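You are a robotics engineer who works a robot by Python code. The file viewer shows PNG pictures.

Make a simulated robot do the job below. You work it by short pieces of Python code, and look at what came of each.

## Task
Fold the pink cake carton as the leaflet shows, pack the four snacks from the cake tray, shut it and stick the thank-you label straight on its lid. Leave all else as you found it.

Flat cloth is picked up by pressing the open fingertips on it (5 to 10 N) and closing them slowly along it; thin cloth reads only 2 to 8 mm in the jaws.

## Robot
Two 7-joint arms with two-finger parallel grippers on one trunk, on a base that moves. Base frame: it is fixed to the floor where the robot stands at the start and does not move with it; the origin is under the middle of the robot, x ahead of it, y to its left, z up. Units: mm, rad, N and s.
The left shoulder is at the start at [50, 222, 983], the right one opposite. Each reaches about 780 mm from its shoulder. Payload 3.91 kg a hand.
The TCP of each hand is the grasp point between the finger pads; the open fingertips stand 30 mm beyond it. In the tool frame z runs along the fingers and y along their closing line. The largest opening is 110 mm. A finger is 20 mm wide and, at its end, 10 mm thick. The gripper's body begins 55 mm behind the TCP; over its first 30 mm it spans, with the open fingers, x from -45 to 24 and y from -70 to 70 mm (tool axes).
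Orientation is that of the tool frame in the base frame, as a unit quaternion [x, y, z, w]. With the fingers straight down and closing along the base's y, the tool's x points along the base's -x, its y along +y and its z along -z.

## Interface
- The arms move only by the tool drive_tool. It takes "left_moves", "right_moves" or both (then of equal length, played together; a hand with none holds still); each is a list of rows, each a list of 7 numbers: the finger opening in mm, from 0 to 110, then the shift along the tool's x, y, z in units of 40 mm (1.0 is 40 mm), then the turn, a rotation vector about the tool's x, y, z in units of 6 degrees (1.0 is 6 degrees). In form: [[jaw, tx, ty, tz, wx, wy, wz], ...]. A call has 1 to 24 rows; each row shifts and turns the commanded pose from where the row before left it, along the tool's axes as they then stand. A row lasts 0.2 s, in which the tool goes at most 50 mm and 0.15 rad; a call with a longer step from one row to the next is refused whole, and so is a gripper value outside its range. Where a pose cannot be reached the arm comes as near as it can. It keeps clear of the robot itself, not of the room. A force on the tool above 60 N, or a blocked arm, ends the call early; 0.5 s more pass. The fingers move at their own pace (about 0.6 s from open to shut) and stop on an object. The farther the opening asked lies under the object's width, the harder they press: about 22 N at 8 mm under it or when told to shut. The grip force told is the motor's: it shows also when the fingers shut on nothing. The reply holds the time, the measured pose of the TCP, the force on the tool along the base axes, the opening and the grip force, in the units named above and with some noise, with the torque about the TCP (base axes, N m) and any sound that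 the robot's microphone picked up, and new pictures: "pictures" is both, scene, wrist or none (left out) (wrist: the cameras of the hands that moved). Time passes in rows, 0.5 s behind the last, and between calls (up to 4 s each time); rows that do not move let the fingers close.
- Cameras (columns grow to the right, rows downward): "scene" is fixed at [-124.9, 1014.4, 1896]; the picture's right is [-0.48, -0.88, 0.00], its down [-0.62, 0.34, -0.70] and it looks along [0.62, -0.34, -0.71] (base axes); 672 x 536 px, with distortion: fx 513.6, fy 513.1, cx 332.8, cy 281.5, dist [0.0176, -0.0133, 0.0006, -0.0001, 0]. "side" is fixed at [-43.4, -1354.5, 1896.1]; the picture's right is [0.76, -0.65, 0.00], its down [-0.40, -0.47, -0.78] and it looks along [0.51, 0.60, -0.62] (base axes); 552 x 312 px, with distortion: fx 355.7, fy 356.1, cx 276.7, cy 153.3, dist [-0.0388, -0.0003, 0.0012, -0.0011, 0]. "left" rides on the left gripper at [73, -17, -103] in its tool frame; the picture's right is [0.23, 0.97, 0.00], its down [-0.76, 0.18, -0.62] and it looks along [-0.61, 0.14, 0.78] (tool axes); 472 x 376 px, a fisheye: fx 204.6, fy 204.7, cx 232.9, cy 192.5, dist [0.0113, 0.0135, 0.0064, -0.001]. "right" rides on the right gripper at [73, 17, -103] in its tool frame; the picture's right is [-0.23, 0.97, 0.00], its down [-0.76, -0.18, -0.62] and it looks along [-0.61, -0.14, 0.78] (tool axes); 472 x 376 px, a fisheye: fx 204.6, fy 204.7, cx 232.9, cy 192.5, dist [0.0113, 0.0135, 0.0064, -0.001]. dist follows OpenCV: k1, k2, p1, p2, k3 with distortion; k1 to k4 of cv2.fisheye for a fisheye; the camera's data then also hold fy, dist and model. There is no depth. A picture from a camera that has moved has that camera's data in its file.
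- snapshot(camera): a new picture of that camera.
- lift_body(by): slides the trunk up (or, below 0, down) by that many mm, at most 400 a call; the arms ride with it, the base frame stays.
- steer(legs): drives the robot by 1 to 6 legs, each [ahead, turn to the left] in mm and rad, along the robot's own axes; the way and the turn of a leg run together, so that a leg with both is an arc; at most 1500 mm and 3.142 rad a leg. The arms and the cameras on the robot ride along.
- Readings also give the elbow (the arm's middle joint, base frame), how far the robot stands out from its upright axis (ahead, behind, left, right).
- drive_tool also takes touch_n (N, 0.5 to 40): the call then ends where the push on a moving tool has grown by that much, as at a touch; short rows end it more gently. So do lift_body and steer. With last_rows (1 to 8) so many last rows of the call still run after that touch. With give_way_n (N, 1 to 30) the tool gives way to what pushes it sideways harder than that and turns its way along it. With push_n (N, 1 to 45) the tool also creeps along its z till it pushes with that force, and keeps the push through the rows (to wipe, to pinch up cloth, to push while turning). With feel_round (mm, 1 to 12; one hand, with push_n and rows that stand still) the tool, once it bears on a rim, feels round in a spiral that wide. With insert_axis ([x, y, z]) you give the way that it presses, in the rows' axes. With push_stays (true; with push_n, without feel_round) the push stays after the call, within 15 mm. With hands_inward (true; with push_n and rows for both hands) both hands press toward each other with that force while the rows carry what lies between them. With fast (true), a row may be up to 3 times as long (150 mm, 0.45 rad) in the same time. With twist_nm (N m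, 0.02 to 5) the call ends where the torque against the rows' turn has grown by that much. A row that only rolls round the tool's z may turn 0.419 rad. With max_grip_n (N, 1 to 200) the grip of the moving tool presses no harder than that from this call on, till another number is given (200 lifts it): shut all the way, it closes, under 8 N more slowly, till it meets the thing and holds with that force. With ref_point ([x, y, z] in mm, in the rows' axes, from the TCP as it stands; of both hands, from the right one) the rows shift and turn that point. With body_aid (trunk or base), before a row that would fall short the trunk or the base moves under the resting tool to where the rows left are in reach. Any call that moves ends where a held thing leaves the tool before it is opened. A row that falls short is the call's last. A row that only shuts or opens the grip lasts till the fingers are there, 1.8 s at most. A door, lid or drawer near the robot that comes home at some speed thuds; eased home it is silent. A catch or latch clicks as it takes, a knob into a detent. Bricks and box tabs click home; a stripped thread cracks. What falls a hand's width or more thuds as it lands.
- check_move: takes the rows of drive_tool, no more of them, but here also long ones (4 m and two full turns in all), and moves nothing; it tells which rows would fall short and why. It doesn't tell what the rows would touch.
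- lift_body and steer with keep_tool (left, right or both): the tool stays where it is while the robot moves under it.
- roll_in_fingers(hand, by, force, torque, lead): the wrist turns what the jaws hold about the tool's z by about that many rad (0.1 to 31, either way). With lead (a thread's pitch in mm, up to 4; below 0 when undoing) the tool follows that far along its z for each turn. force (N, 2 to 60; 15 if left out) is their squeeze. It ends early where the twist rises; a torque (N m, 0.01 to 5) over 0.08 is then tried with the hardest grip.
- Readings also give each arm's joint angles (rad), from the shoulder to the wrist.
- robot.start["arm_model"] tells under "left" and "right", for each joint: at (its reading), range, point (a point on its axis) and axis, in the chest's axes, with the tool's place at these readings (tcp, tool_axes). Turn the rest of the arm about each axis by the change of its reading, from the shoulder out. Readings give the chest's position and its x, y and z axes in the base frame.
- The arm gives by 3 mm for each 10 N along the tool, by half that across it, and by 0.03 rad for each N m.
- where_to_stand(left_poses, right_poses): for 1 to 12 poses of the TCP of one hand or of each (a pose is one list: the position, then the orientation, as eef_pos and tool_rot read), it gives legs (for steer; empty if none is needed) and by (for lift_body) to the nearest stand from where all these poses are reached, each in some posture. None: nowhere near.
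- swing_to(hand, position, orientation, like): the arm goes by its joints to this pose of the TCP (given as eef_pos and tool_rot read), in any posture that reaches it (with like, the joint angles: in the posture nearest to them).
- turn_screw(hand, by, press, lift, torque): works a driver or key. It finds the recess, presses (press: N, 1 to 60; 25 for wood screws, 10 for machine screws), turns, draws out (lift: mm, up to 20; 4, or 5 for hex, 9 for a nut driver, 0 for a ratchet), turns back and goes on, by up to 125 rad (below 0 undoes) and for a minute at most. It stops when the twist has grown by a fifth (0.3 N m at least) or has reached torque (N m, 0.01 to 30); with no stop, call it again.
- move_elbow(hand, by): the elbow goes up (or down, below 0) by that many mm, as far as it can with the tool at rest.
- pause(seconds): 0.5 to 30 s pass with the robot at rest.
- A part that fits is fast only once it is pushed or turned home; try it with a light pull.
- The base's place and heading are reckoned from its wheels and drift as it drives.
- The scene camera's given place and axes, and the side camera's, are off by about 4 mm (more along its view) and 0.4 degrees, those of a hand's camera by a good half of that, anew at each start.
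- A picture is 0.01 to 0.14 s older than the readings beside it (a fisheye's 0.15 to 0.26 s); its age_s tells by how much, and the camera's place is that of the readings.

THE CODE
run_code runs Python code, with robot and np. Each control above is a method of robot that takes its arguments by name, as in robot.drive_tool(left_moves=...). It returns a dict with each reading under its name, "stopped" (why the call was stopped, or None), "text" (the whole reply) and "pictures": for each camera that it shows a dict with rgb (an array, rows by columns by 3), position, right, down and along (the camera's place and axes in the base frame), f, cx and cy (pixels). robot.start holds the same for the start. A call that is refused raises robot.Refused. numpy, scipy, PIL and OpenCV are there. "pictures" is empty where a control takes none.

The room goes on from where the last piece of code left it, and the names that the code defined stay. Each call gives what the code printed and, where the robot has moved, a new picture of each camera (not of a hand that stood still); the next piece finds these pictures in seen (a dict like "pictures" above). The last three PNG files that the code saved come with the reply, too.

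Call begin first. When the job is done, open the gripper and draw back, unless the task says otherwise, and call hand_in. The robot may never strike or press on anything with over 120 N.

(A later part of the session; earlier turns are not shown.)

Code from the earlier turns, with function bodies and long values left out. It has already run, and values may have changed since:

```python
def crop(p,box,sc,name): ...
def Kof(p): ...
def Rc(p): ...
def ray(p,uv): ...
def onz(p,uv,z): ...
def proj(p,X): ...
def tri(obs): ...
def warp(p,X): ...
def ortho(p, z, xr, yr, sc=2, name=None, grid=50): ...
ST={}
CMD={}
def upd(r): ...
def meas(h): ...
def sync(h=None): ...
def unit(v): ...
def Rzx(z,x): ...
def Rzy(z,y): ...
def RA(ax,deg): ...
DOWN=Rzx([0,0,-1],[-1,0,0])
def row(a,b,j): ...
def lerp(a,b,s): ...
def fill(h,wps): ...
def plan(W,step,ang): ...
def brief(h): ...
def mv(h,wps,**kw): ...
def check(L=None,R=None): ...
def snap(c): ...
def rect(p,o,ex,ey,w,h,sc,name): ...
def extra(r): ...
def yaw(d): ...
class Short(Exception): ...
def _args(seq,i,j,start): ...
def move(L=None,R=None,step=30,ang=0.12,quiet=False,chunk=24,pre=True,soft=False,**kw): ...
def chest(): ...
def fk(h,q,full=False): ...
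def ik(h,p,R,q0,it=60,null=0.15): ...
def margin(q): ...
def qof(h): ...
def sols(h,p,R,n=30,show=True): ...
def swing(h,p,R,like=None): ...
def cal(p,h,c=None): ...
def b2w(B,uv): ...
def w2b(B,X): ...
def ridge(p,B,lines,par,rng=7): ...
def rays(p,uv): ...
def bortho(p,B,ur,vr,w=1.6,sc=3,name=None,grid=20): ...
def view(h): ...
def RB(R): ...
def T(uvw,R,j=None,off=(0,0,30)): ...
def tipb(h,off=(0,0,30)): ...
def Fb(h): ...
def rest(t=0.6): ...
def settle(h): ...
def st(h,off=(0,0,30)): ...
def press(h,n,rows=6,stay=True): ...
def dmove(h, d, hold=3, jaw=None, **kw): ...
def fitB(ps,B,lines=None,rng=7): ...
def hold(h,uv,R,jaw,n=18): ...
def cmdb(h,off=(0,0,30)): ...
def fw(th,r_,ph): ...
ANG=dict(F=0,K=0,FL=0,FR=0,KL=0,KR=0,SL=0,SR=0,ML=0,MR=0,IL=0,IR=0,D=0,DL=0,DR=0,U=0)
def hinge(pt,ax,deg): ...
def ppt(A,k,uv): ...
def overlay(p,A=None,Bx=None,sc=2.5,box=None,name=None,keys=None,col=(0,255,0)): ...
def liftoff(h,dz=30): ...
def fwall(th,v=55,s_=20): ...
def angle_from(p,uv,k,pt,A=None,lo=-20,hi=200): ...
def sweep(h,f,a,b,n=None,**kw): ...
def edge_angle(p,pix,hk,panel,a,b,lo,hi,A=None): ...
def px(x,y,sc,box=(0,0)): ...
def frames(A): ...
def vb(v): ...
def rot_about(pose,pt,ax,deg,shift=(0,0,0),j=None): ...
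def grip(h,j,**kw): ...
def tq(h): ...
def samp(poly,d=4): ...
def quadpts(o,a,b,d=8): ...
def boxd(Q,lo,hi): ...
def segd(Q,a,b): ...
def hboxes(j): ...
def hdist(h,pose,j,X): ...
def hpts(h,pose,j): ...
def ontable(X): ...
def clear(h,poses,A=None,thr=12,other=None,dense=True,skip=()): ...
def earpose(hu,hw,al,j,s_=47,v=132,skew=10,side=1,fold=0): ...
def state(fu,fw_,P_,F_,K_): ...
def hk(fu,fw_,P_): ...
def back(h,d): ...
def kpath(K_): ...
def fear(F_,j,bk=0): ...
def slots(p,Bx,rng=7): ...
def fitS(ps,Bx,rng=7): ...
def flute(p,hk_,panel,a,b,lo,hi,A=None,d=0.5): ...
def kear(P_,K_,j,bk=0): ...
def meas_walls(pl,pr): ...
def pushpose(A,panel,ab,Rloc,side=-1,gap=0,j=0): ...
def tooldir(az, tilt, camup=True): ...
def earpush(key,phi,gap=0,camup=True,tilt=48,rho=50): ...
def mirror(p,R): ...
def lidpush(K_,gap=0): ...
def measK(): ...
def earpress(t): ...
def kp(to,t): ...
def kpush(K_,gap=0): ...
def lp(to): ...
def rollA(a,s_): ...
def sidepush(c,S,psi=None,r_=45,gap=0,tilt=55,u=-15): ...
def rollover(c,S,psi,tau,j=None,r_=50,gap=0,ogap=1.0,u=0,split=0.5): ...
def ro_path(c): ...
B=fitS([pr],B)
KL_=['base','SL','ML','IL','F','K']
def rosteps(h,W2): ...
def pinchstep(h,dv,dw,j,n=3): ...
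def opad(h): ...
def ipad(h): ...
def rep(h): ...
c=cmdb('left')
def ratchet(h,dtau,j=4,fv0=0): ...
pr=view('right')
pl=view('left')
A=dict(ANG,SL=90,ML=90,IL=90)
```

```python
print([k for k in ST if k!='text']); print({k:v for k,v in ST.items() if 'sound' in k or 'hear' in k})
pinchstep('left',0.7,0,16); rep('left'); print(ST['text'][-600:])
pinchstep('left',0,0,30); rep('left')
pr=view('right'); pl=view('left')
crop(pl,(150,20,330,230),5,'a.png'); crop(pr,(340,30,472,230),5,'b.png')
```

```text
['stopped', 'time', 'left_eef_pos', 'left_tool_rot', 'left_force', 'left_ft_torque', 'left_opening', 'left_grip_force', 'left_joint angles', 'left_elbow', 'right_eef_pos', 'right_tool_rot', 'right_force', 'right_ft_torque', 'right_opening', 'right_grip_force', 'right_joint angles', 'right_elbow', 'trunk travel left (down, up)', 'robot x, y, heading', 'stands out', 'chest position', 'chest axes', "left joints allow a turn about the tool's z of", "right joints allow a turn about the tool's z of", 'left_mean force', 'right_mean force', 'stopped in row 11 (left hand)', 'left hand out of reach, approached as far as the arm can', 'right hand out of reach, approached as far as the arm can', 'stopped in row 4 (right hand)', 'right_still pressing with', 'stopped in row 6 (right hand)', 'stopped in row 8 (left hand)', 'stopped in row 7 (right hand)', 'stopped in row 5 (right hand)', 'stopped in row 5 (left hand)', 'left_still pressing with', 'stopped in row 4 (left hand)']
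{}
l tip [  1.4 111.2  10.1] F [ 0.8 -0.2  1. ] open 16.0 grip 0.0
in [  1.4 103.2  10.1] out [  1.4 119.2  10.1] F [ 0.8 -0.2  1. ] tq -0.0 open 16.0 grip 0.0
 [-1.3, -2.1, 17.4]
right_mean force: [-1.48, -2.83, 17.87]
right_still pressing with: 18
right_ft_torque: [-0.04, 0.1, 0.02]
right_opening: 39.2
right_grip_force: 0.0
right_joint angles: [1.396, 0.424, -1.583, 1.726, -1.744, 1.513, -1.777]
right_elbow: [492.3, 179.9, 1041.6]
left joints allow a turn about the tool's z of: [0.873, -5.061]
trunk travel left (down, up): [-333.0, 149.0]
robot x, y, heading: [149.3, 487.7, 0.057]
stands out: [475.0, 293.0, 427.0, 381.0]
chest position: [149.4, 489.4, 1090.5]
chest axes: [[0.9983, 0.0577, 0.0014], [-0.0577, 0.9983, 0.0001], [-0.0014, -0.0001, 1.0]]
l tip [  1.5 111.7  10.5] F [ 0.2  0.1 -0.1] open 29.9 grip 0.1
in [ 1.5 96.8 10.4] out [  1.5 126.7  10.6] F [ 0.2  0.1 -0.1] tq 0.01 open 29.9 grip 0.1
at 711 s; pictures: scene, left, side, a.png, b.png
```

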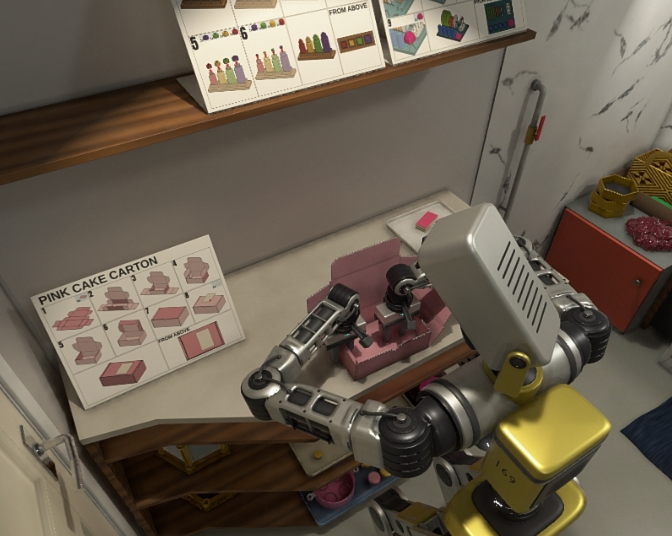

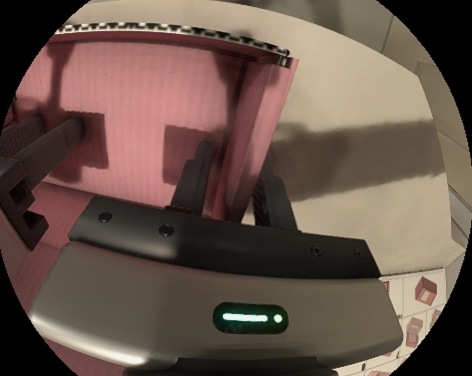

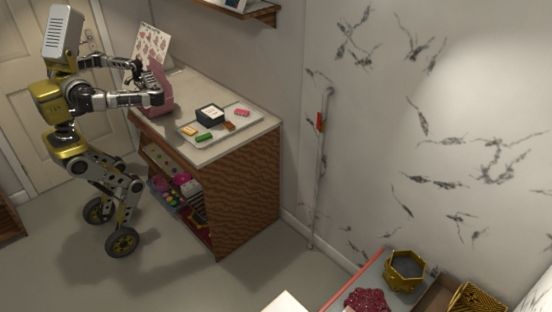

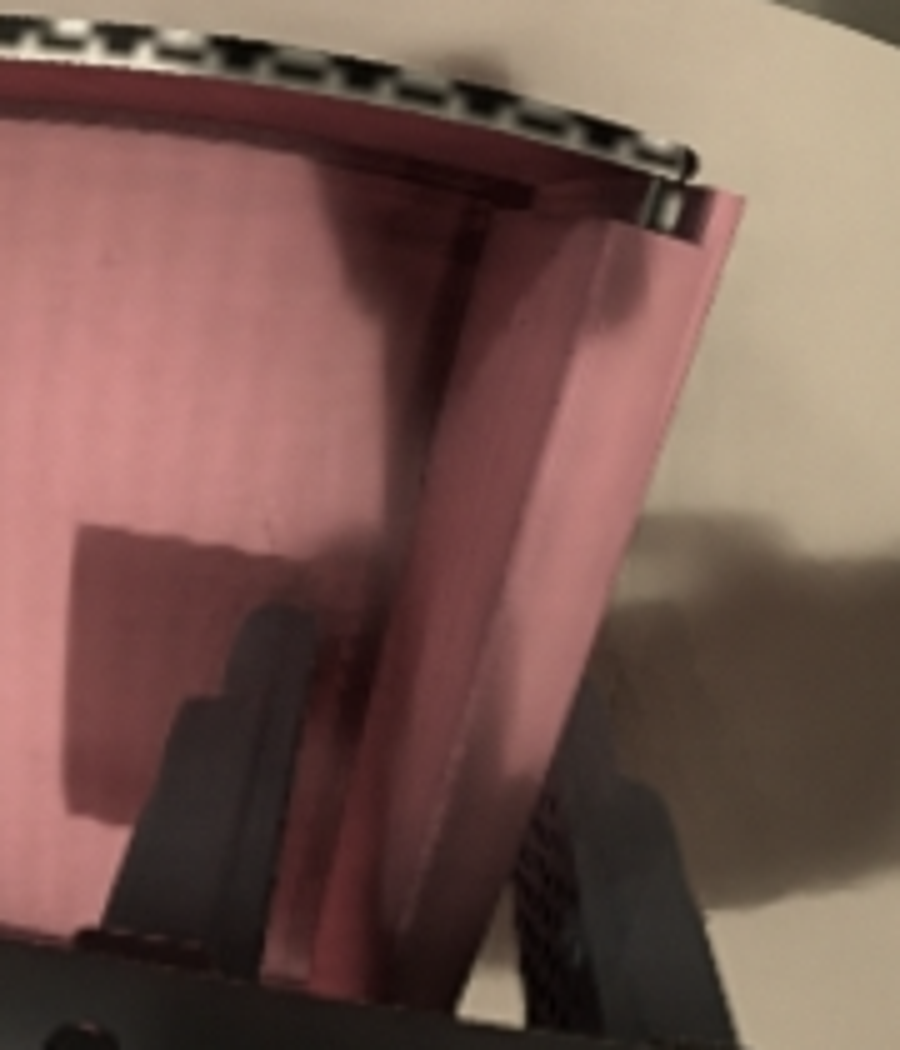

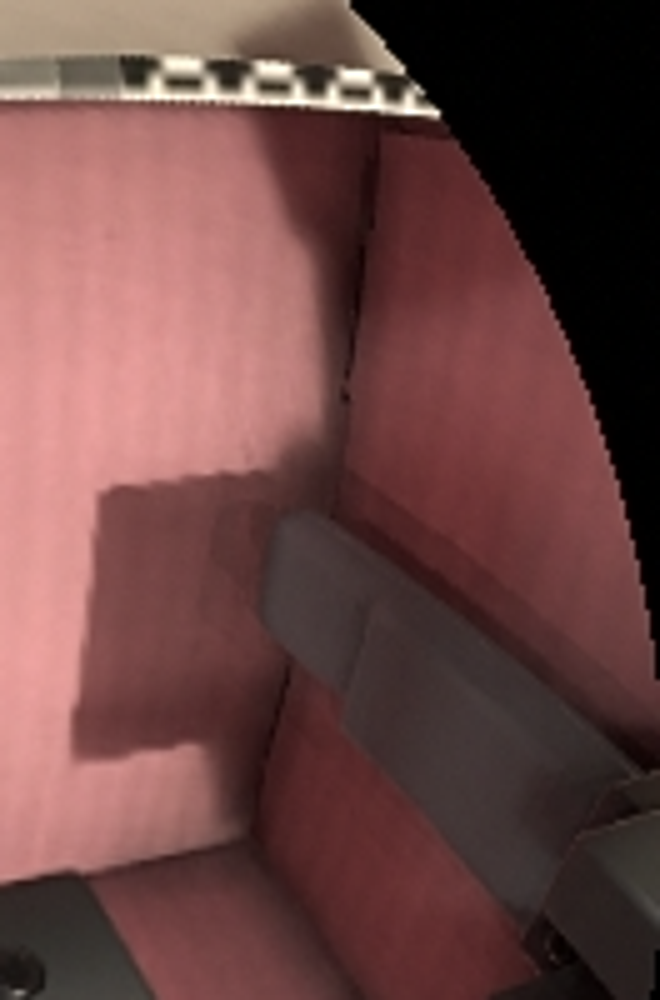

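```python
def upd(r):
    for k in ('left_mean force','right_mean force'): ST.pop(k,None)
    ST.update({k:v for k,v in r.items() if k!='pictures'}); return r
def Fb(h): return yaw(-np.degrees(B[2]))@np.array(ST.get(h+'_mean force',ST[h+'_force']))
ANG.update(SL=90,ML=90,IL=90,FL=90,KL=90,F=87)
move(L=[T([0,111,95],DOWN,30)],step=15); grip('left',0); rest(); sync('left')
def seat(h,v,n=15,u=0):
    mv(h,[T([u,v,84],DOWN,0)],quiet=True,step=10)
    mv(h,[T([u,v,68],DOWN,0)],step=1.5,touch_n=2.5,soft=True,quiet=True); rest(); st(h)
    press(h,n,rows=10,stay=False); liftoff(h,15)
seat('left',101); seat('left',121,5)
```

```text
l: p[572.7 623.  925.3] err[ 2.4  2.2 -0.1] ang0.4 F[0.3 0.  0.2] open 29.9 grip 0.0
l tip [  1.7 112.8  94.1] F [-0.   0.1  0. ] open 0.2 grip 17.1
l tip [ -0.2 101.2  77.5] F [ 0.8 -0.2  0.7] open 0.2 grip 17.7
[]
l tip [-0.7 98.8 75.6] F [-0.4 -0.3 12.5] open 0.2 grip 17.5
l tip [ -0.4 120.6  77.7] F [ 0.  -0.3 -0. ] open 0.2 grip 16.7
[]
l tip [  0.2 121.   77.3] F [-1.4  0.9  4.6] open 0.2 grip 16.8
at 728 s; pictures: scene, left, side
```

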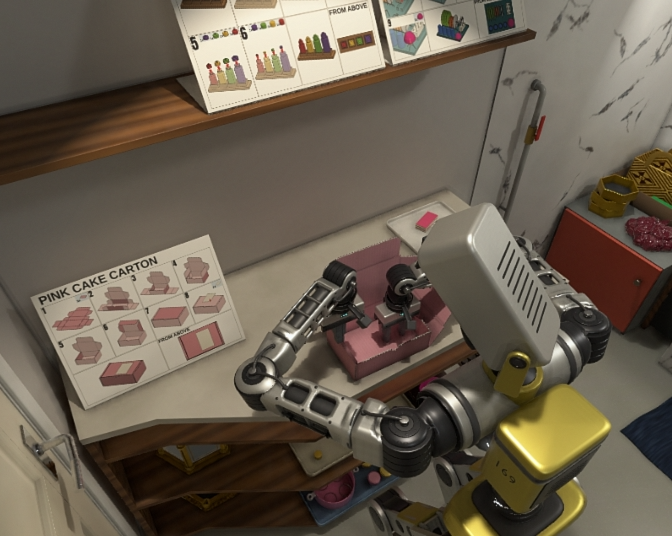

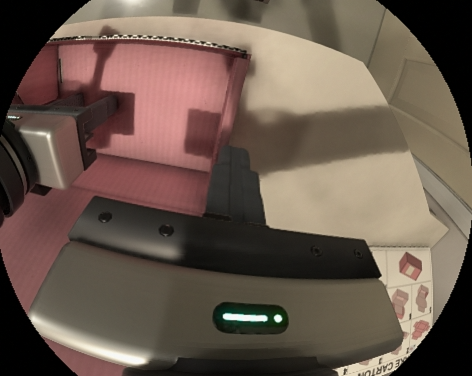

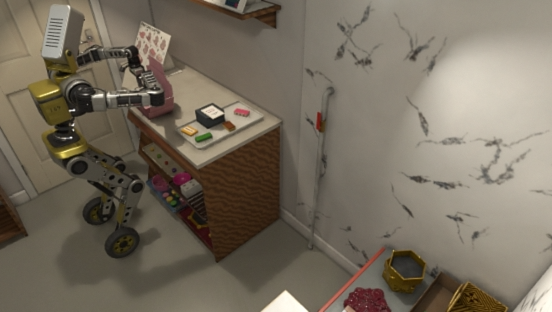

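```python
move(L=[T([0,200,150],DOWN,40)])
liftoff('right',100)
Rlook=RA([1,0,0],35)@DOWN
wr=[T([-10,20,95],Rlook,110)]
clear('right',wr,thr=12,other=True); move(R=wr); pr=view('right'); crop(pr,(130,20,420,230),4,'a.png')
overlay(pr,name='b.png',sc=4,box=(130,20,420,230),keys=KL_)
```

```text
l: p[570.9 709.7 978.9] err[ 0.5 -0.1 -1.5] ang0.5 F[ 0.7 -0.4 -0.1] open 39.8 grip 0.0
right clear: ok
r: p[561.4 513.3 921.3] err[1.1 0.7 1.3] ang0.3 F[-0.7 -0.3  0.1] open 110.1 grip 0.2
at 733 s; pictures: scene, right, left, side, a.png, b.png
```

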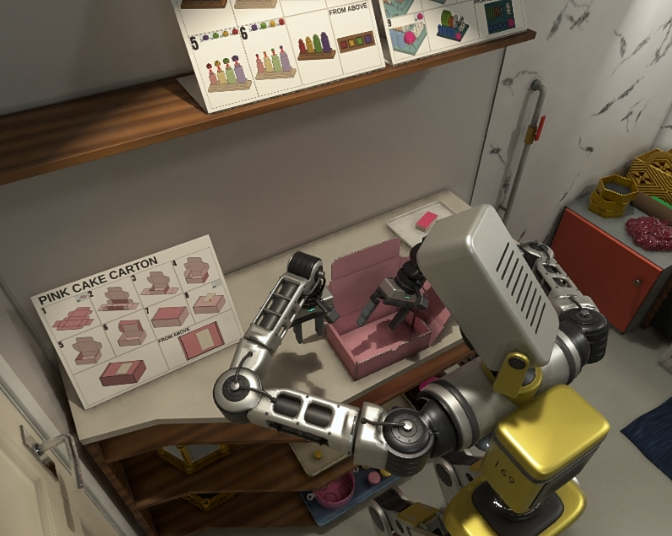

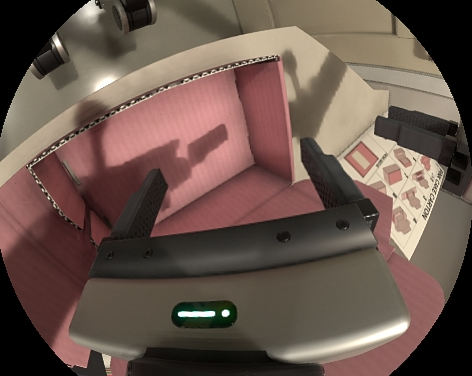

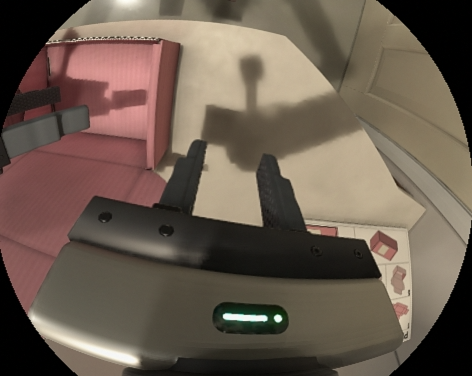

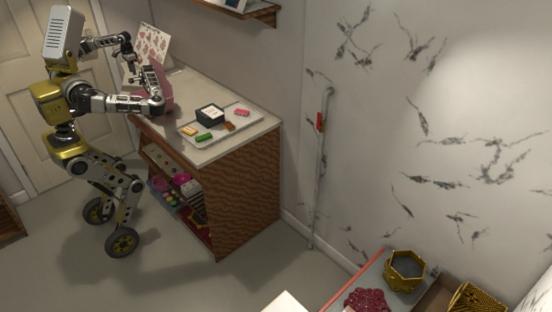

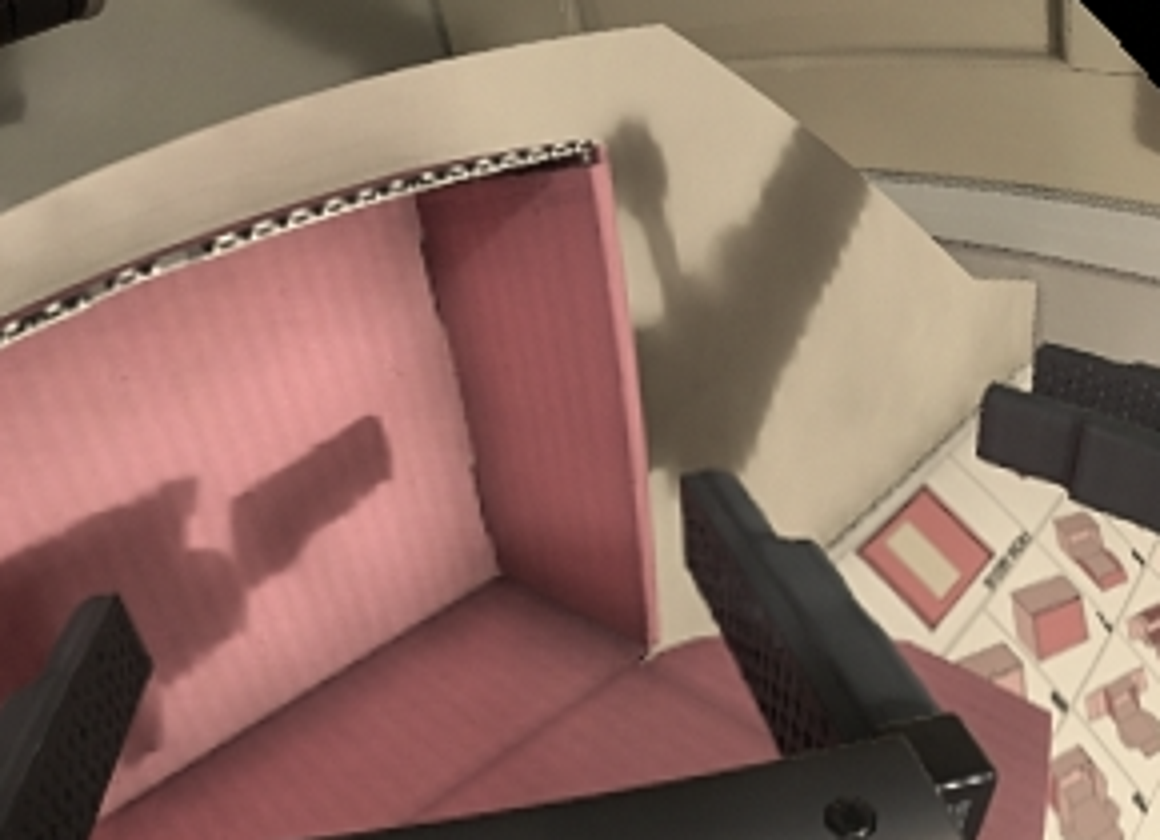

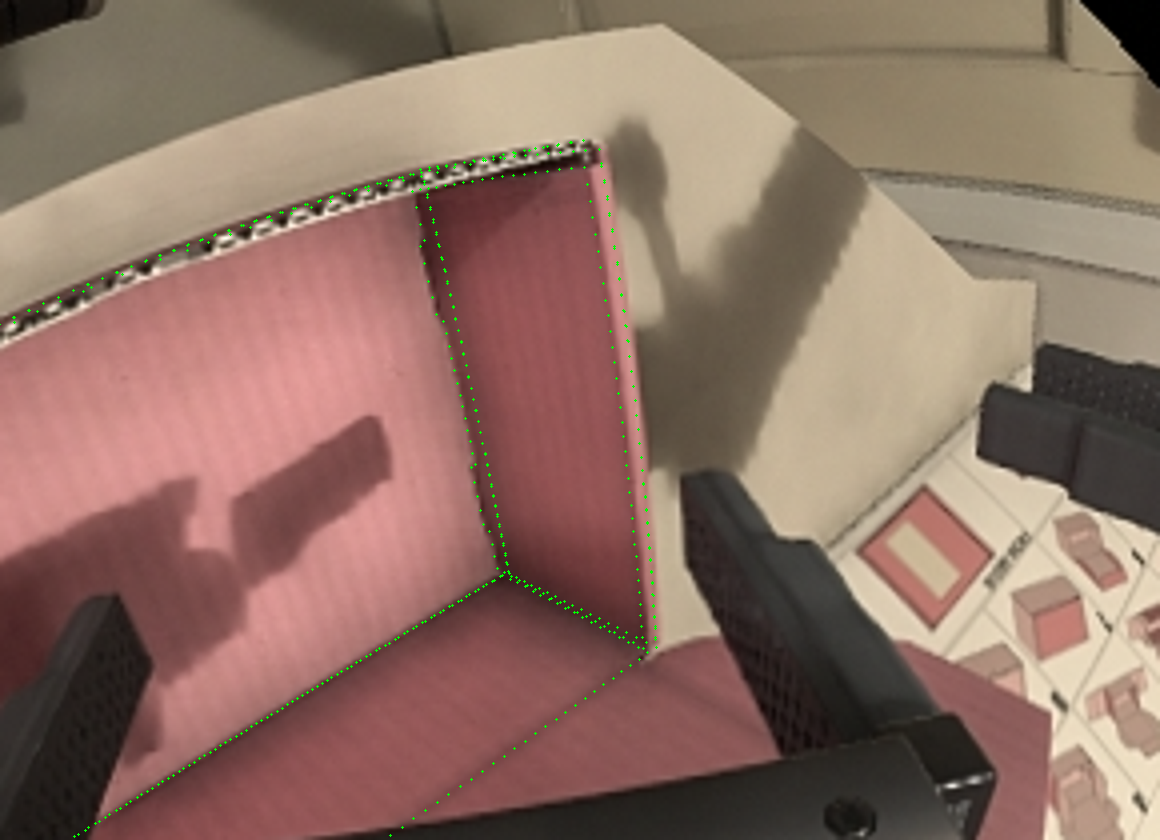

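```python
ANG.update(F=88,FR=87,KR=87)
W,W2=ro_path('R'); w0=W[0][0]; b0=(w0[0]-w0[1][:,2]*50,w0[1],66)
wr=[T([0,-40,170],RA([1,0,0],25)@DOWN,66),T([0,-200,215],RA([1,0,0],35)@DOWN,66),b0]
clear('right',wr,thr=15,other=True); move(R=wr)
wl=[T([0,50,120],DOWN,40),T([0,50,100],DOWN,40)]
clear('left',wl,thr=15,other=True); move(L=wl)
pl=view('left'); B=fitS([pl],B); overlay(pl,name='a.png',sc=2.2); print(flute(pl,'F','F',(-146.5,-20),(-146.5,-105),80,100))
hold('left',(0,50),DOWN,40,18)
W,W2=ro_path('R'); w0=W[0][0]
clear('right',[w[0] for w in W+W2],[w[1] for w in W+W2],thr=12,other=True); check(R=[w[0] for w in (W+W2)[::2]])
```

```text
right clear: ok
r: p[571.  239.2 936.5] err[ 1.   0.4 -0.9] ang0.2 F[ 0.3 -0.1 -0.7] open 66.3 grip 0.0
left clear: ok
l: p[569.7 560.7 929.6] err[-0.6  0.9 -0.8] ang0.5 F[-0.2 -0.1 -0.2] open 39.8 grip 0.0
slots [(1, -1), (-1, -1)] res 0.46 [571.9 512. ] -0.003
(87.8, 35.7, 2.3)
[]
l tip [ 0.1 49.2  2.5] F [-2.7  2.8 15.8] open 40.0 grip 0.1
right clear: f+-IR 0.4 @1 | f--SR 1.5 @18 | f--KR 0.8 @16 | f--FR 0.8 @23 | f--MR 2.0 @24 | f--IR 7.9 @24 | f+-MR 9.2 @24
every row is in reach
at 745 s; pictures: scene, right, left, side, a.png
```

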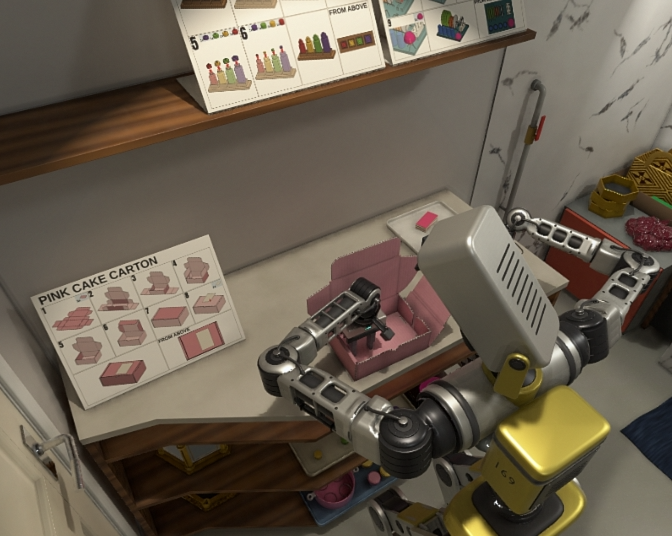

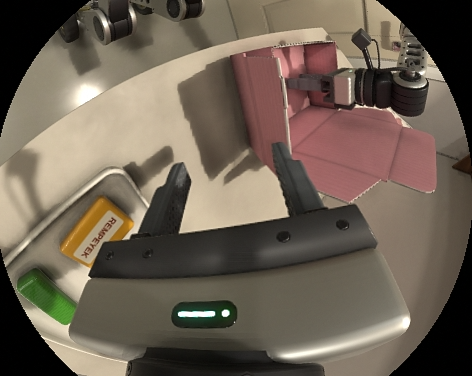

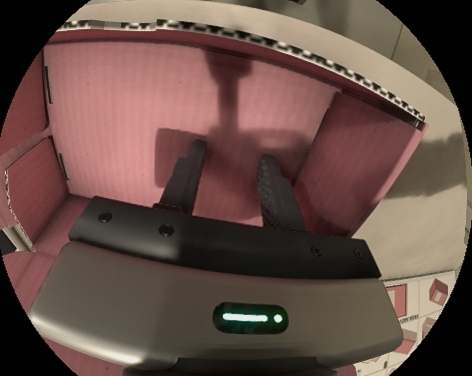

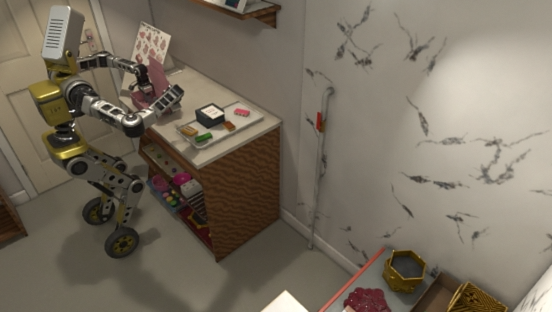

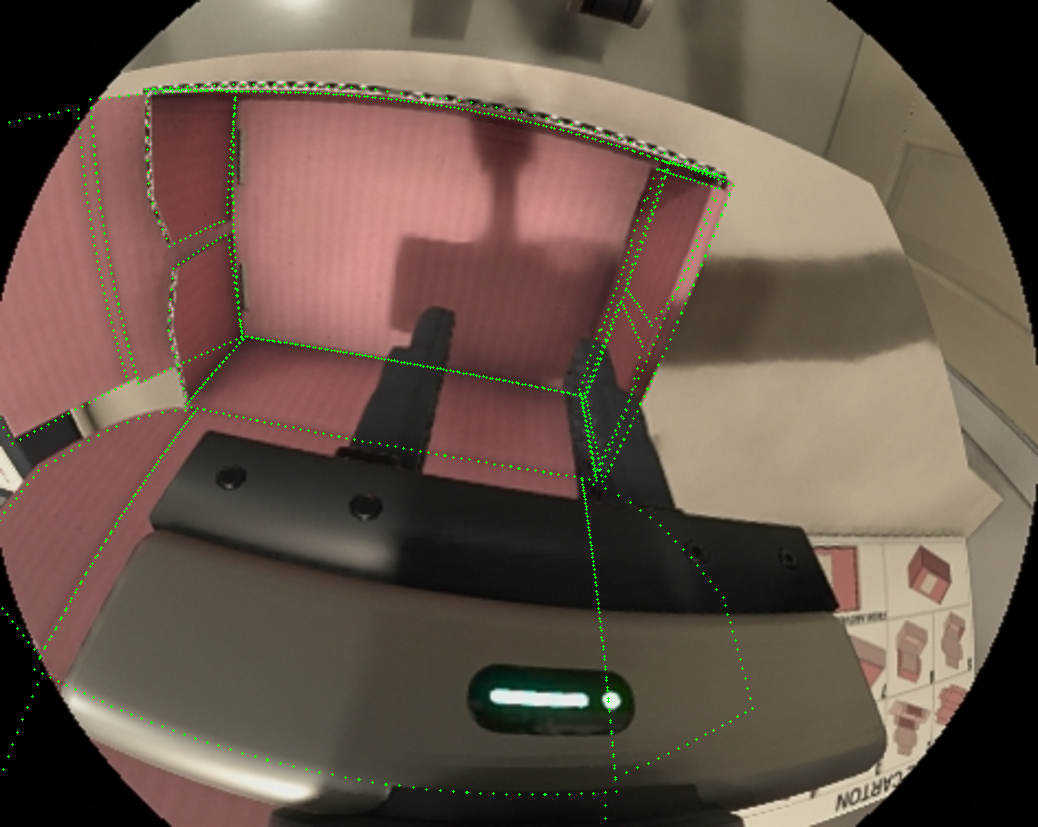

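```python
B=np.array([571.5,511.1,-0.002]); W,W2=ro_path('R'); w0=W[0][0]
rest(); sync('right'); move(R=[w0],step=15)
move(R=[w[0] for w in W[1:]],step=8); rest(1); st('right')
rosteps('right',W2[:9])
KR_=['base','SR','MR','IR','F','K'];A=W2[8][1]
pl=view('left'); pr=view('right')
overlay(pr,A,name='a.png',sc=4,box=(90,0,390,240),keys=KR_); overlay(pl,A,name='b.png',sc=4,box=(0,0,272,240),keys=KR_);
```

```text
r: p[571.9 275.1 901.5] err[ 0.9 -0.3 -0.6] ang0.2 F[0. 0. 0.] open 66.3 grip 0.2
r: p[571.5 409.9 898.4] err[ 0.2 -0.2  0.9] ang0.4 F[ 0.1 -0.3  1.5] open 66.7 grip 0.1
r tip [  0.2 -90.8  69.9] F [ 1.3 -0.3  1.9] open 66.8 grip 0.2
100 r tip [  0.7 -88.5  61. ] F [-0.8  0.7  1.4] open 59.8 grip 0.6
110 r tip [  1.8 -88.5  53.4] F [-0.   0.7  2.1] open 56.2 grip 0.8
118 r tip [  1.8 -88.9  47.9] F [ 0.1 -0.2  1.9] open 53.0 grip 0.1
126 r tip [  2.3 -90.5  44.4] F [1.1 1.3 2. ] open 49.5 grip 0.8
133 r tip [  1.7 -91.8  39.8] F [ 0.3 -0.2  2.4] open 46.2 grip 1.9
140 r tip [  2.1 -93.5  36.9] F [-0.4  0.5  2.7] open 41.1 grip 1.9
146 r tip [  2.2 -96.4  34. ] F [-0.1  1.   2. ] open 36.5 grip 0.8
152 r tip [  0.9 -98.2  31.6] F [0.7 0.7 1.8] open 32.2 grip 2.1
158 r tip [   1.8 -101.3   29.8] F [-0.6  0.4  2.7] open 27.4 grip 1.9
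at 766 s; pictures: scene, right, side, a.png, b.png
```

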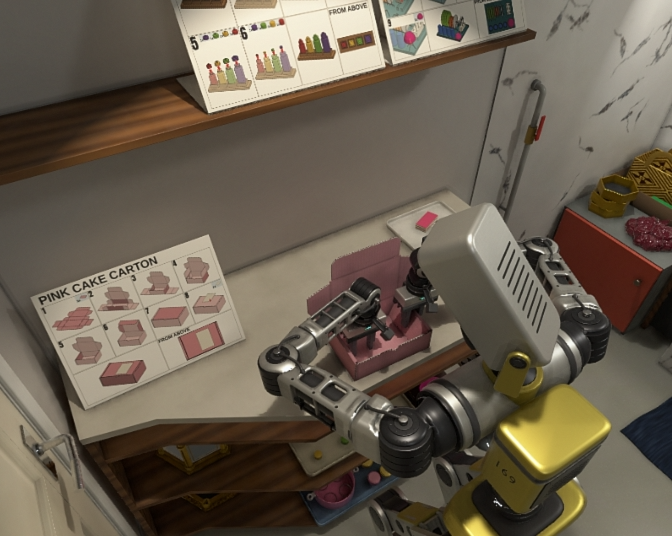

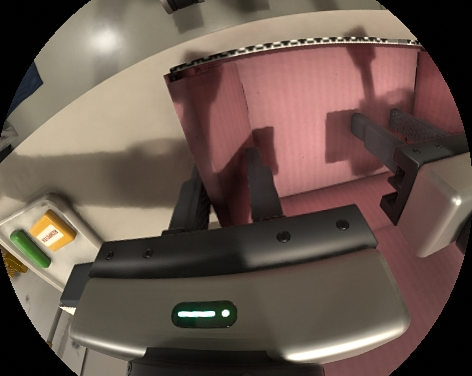

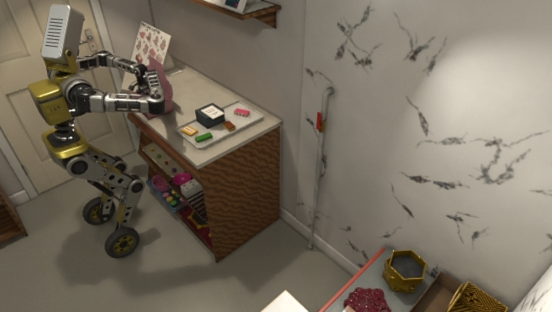

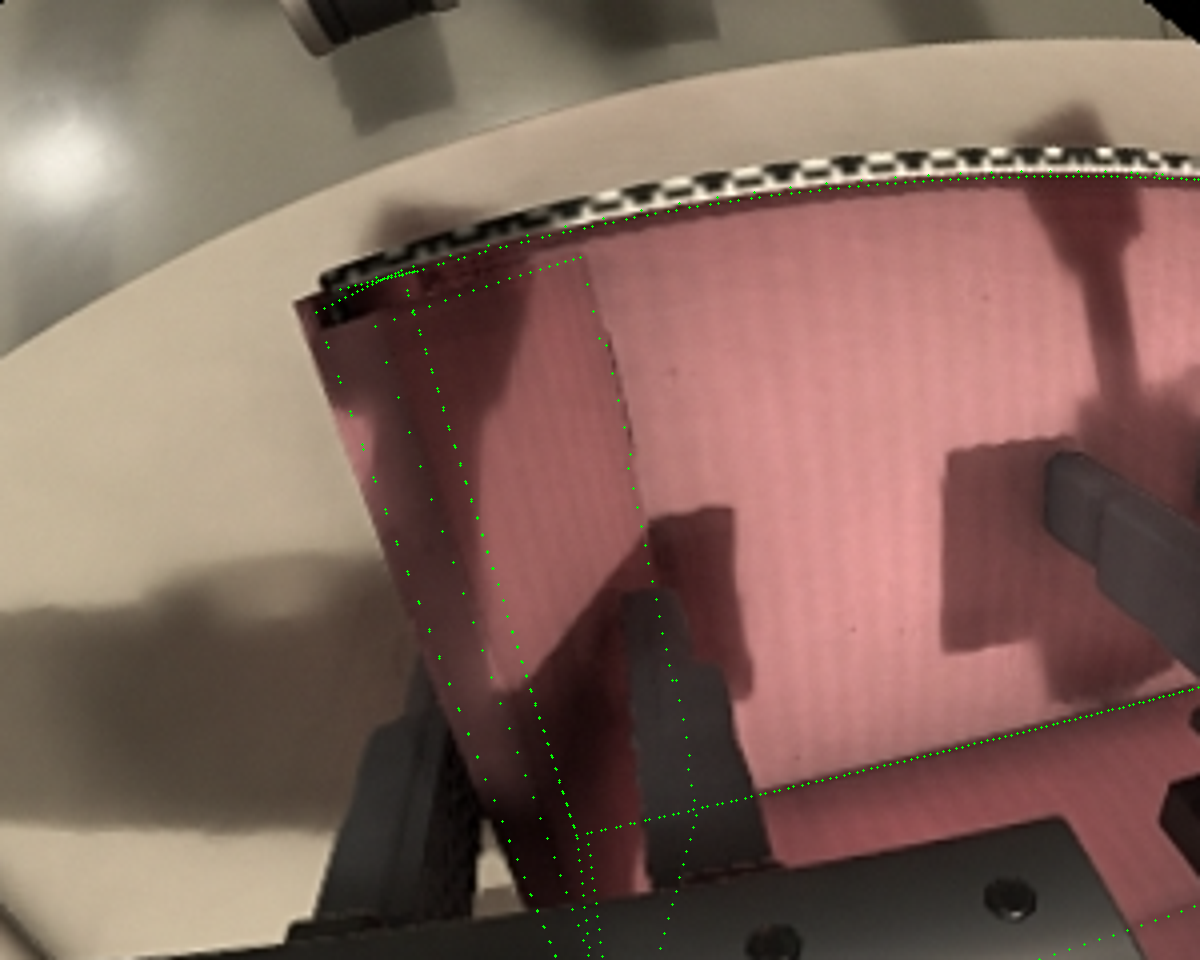

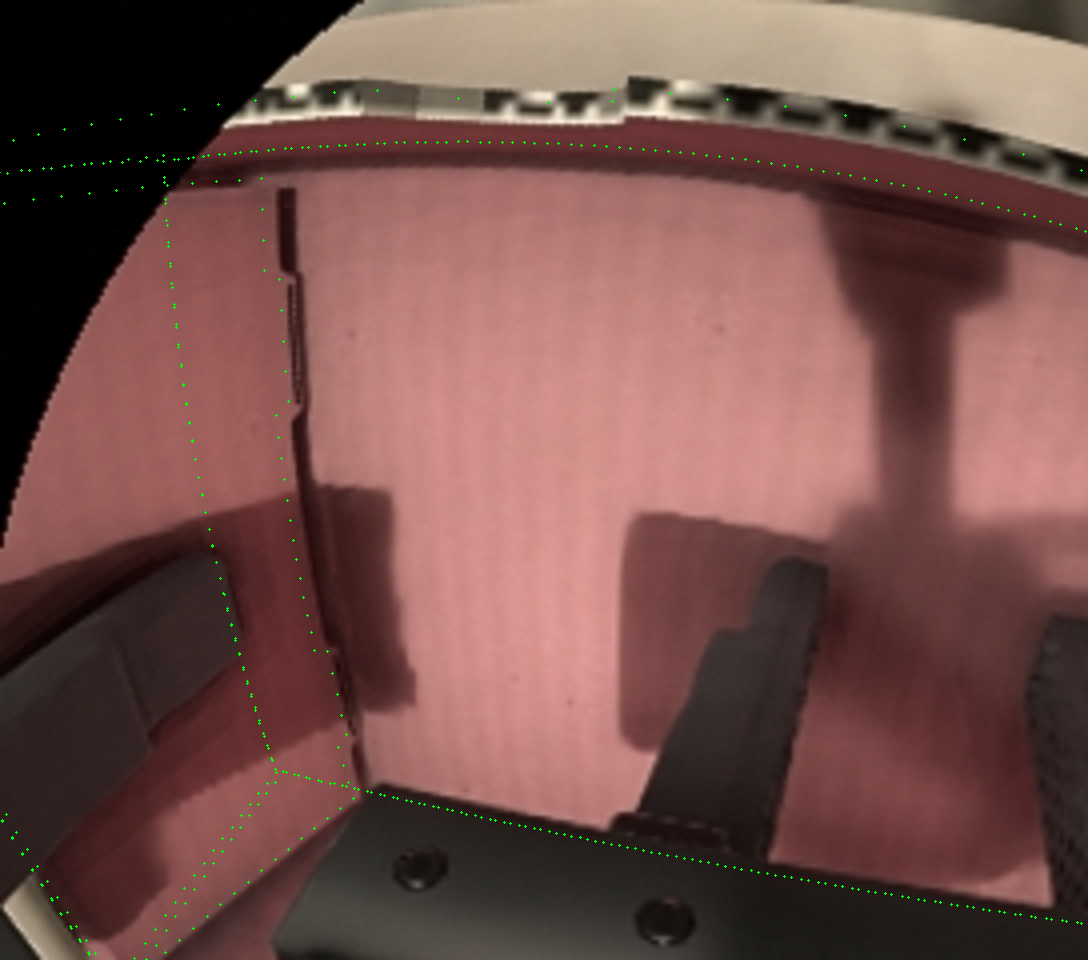

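```python
rosteps('right',W2[9:]); rep('right')
pinchstep('right',-3.5,2,33); rep('right')
move(R=[T([0,-99.5,10],DOWN,33)]+[(None,None)]*3,step=4,soft=True,quiet=True); rep('right')
pinchstep('right',3,0,15); rep('right')
for d in (2.5,2.0): 
    ratchet('right',d,0)
    if ST['right_opening']<13.5: break
```

```text
164 r tip [   0.7 -102.1   29.2] F [-1.5  1.2  3.7] open 24.0 grip 4.0
170 r tip [   0.6 -102.7   29.4] F [0.3 4.4 6.2] open 23.2 grip 12.9
in [  0.6 -91.1  29.7] out [   0.6 -114.3   29.2] F [0.3 4.4 6.2] tq 0.4 open 23.2 grip 12.9
r tip [   0.4 -102.4   27.6] F [-0.3  1.2  0.9] open 33.3 grip 0.7
in [  0.4 -85.8  27.8] out [   0.4 -119.    27.4] F [-0.3  1.2  0.9] tq 0.05 open 33.3 grip 0.7
in [  2.  -83.    9.4] out [   2.  -116.2    9.2] F [-0.1  1.   1.1] tq 0.01 open 33.2 grip 0.3
r tip [   1.6 -103.1    8. ] F [-0. -3.  1.] open 23.5 grip 17.7
in [  1.6 -91.4   8.1] out [   1.6 -114.9    7.9] F [-0. -3.  1.] tq 0.44 open 23.5 grip 17.7
in [  0.9 -96.7   8.2] out [   0.9 -114.7    7.5] F [ 0.7 -3.8  1.9] tq -0.03 open 18.1 grip 16.2
in [   0.8 -101.4   10.2] out [   0.7 -114.5    9.3] F [ 1.6 -4.8  1.9] tq -0.27 open 13.2 grip 21.3
at 776 s; pictures: scene, right, side
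```

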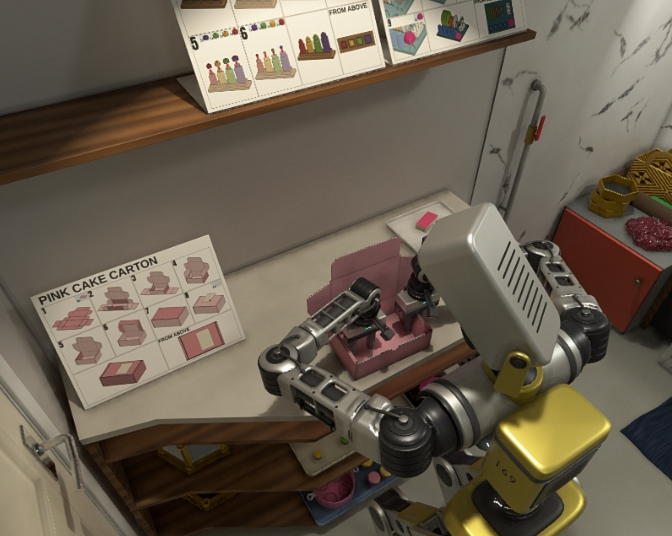

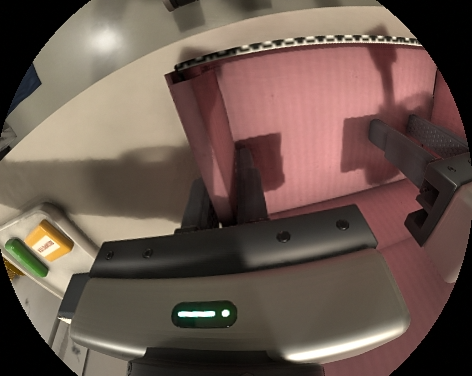

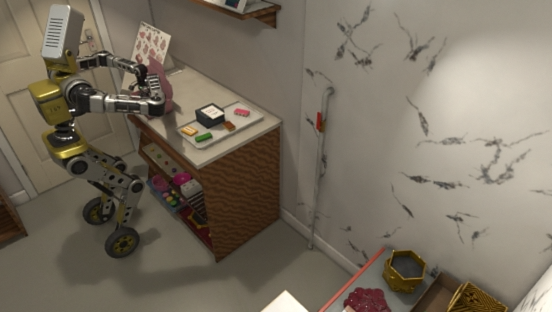

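```python
import inspect
print(ANG, B)
print(tipb('right'), tipb('left'))
```

```text
{'F': 88, 'K': 88.7, 'FL': 90, 'FR': 87, 'KL': 90, 'KR': 87, 'SL': 90, 'SR': 59, 'ML': 90, 'MR': 2, 'IL': 90, 'IR': 2, 'D': 0, 'DL': 0, 'DR': 0, 'U': 0} [571.5 511.1  -0. ]
[   0.7 -108.     9.8] [ 1.4 50.8  2.7]
at 776 s; pictures: none, as the robot has not moved
```

```python
ratchet('right',-2.25,0)
ratchet('right',-2.25,0)
ratchet('right',0,0)
```

```text
in [   0.7 -102.2    9.9] out [   0.7 -114.6    9.4] F [ 2.7 -2.8  1.1] tq 0.02 open 12.5 grip 19.8
in [   0.7 -105.8    9.4] out [   0.6 -114.8    9.4] F [ 0.9 -5.   1.6] tq 0.04 open 9.0 grip 21.4
in [   0.6 -105.9    9.5] out [   0.6 -114.9    9.5] F [ 2.4 -0.8  1.1] tq 0.04 open 9.0 grip 21.8
at 779 s; pictures: scene, right, side
```

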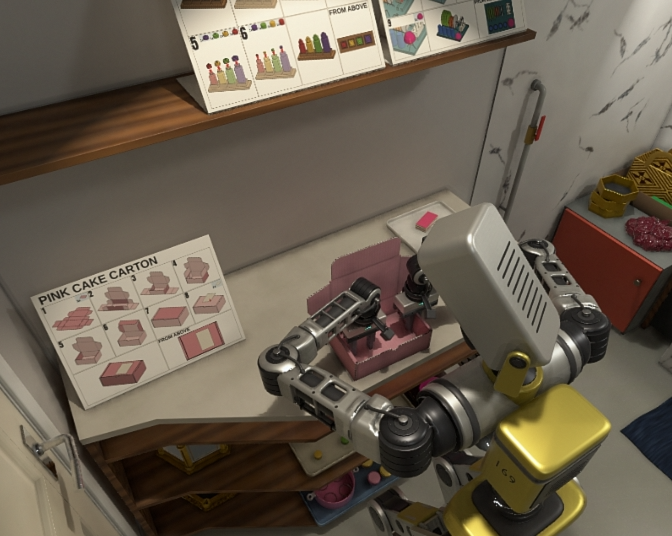

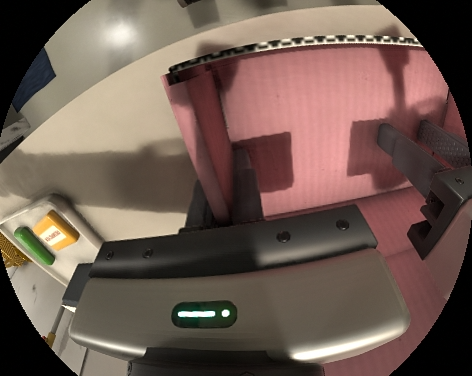

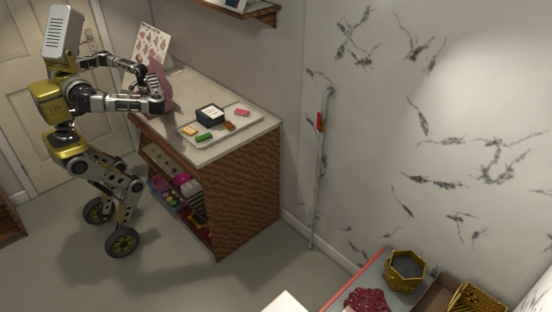

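```python
pinchstep('right',0.7,0,16)
pinchstep('right',0,0,30)
mv('right',[T([0,-111,95],DOWN,30)],step=10,quiet=True); rest(0.5); sync('right'); st('right')
```

```text
['heard: click, click']
r tip [   0.5 -109.8    9.7] F [ 0.1  0.  -0. ] open 15.9 grip 0.1
r tip [   1.6 -109.6    9.6] F [-0.   0.2 -0.2] open 30.0 grip 0.0
r tip [   2.2 -112.7   94.4] F [ 0.3  0.1 -0.2] open 30.0 grip 0.0
at 785 s; pictures: scene, right, side
```

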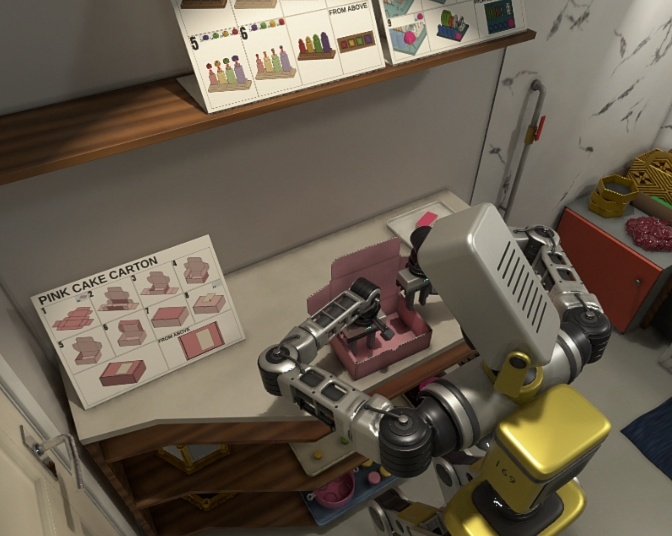

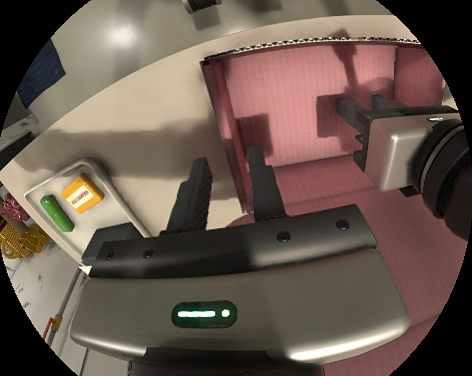

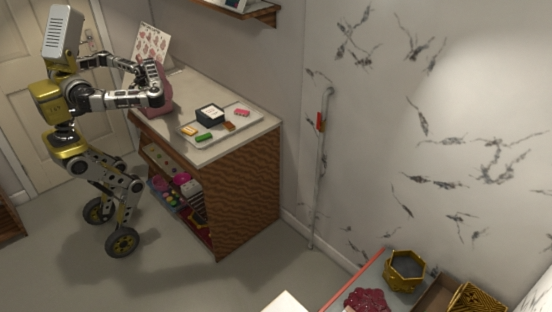

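```python
for k in ('SR','MR','IR','FR','KR'): ANG[k]=90
grip('right',0)
seat('right',-101)
st('right')
```

```text
r tip [   1.7 -110.6   93.9] F [0.3 0.2 0.1] open 0.0 grip 17.6
r tip [ -1.3 -97.2  75.4] F [-0.4  1.5 -1. ] open 0.0 grip 17.1
[]
r tip [  0.3 -98.1  72.1] F [-1.9  0.5 13.2] open 0.0 grip 17.1
r tip [ -1.1 -99.   79.9] F [ 0.1 -0.1 -0.1] open 0.0 grip 17.6
at 792 s; pictures: scene, right, side
```

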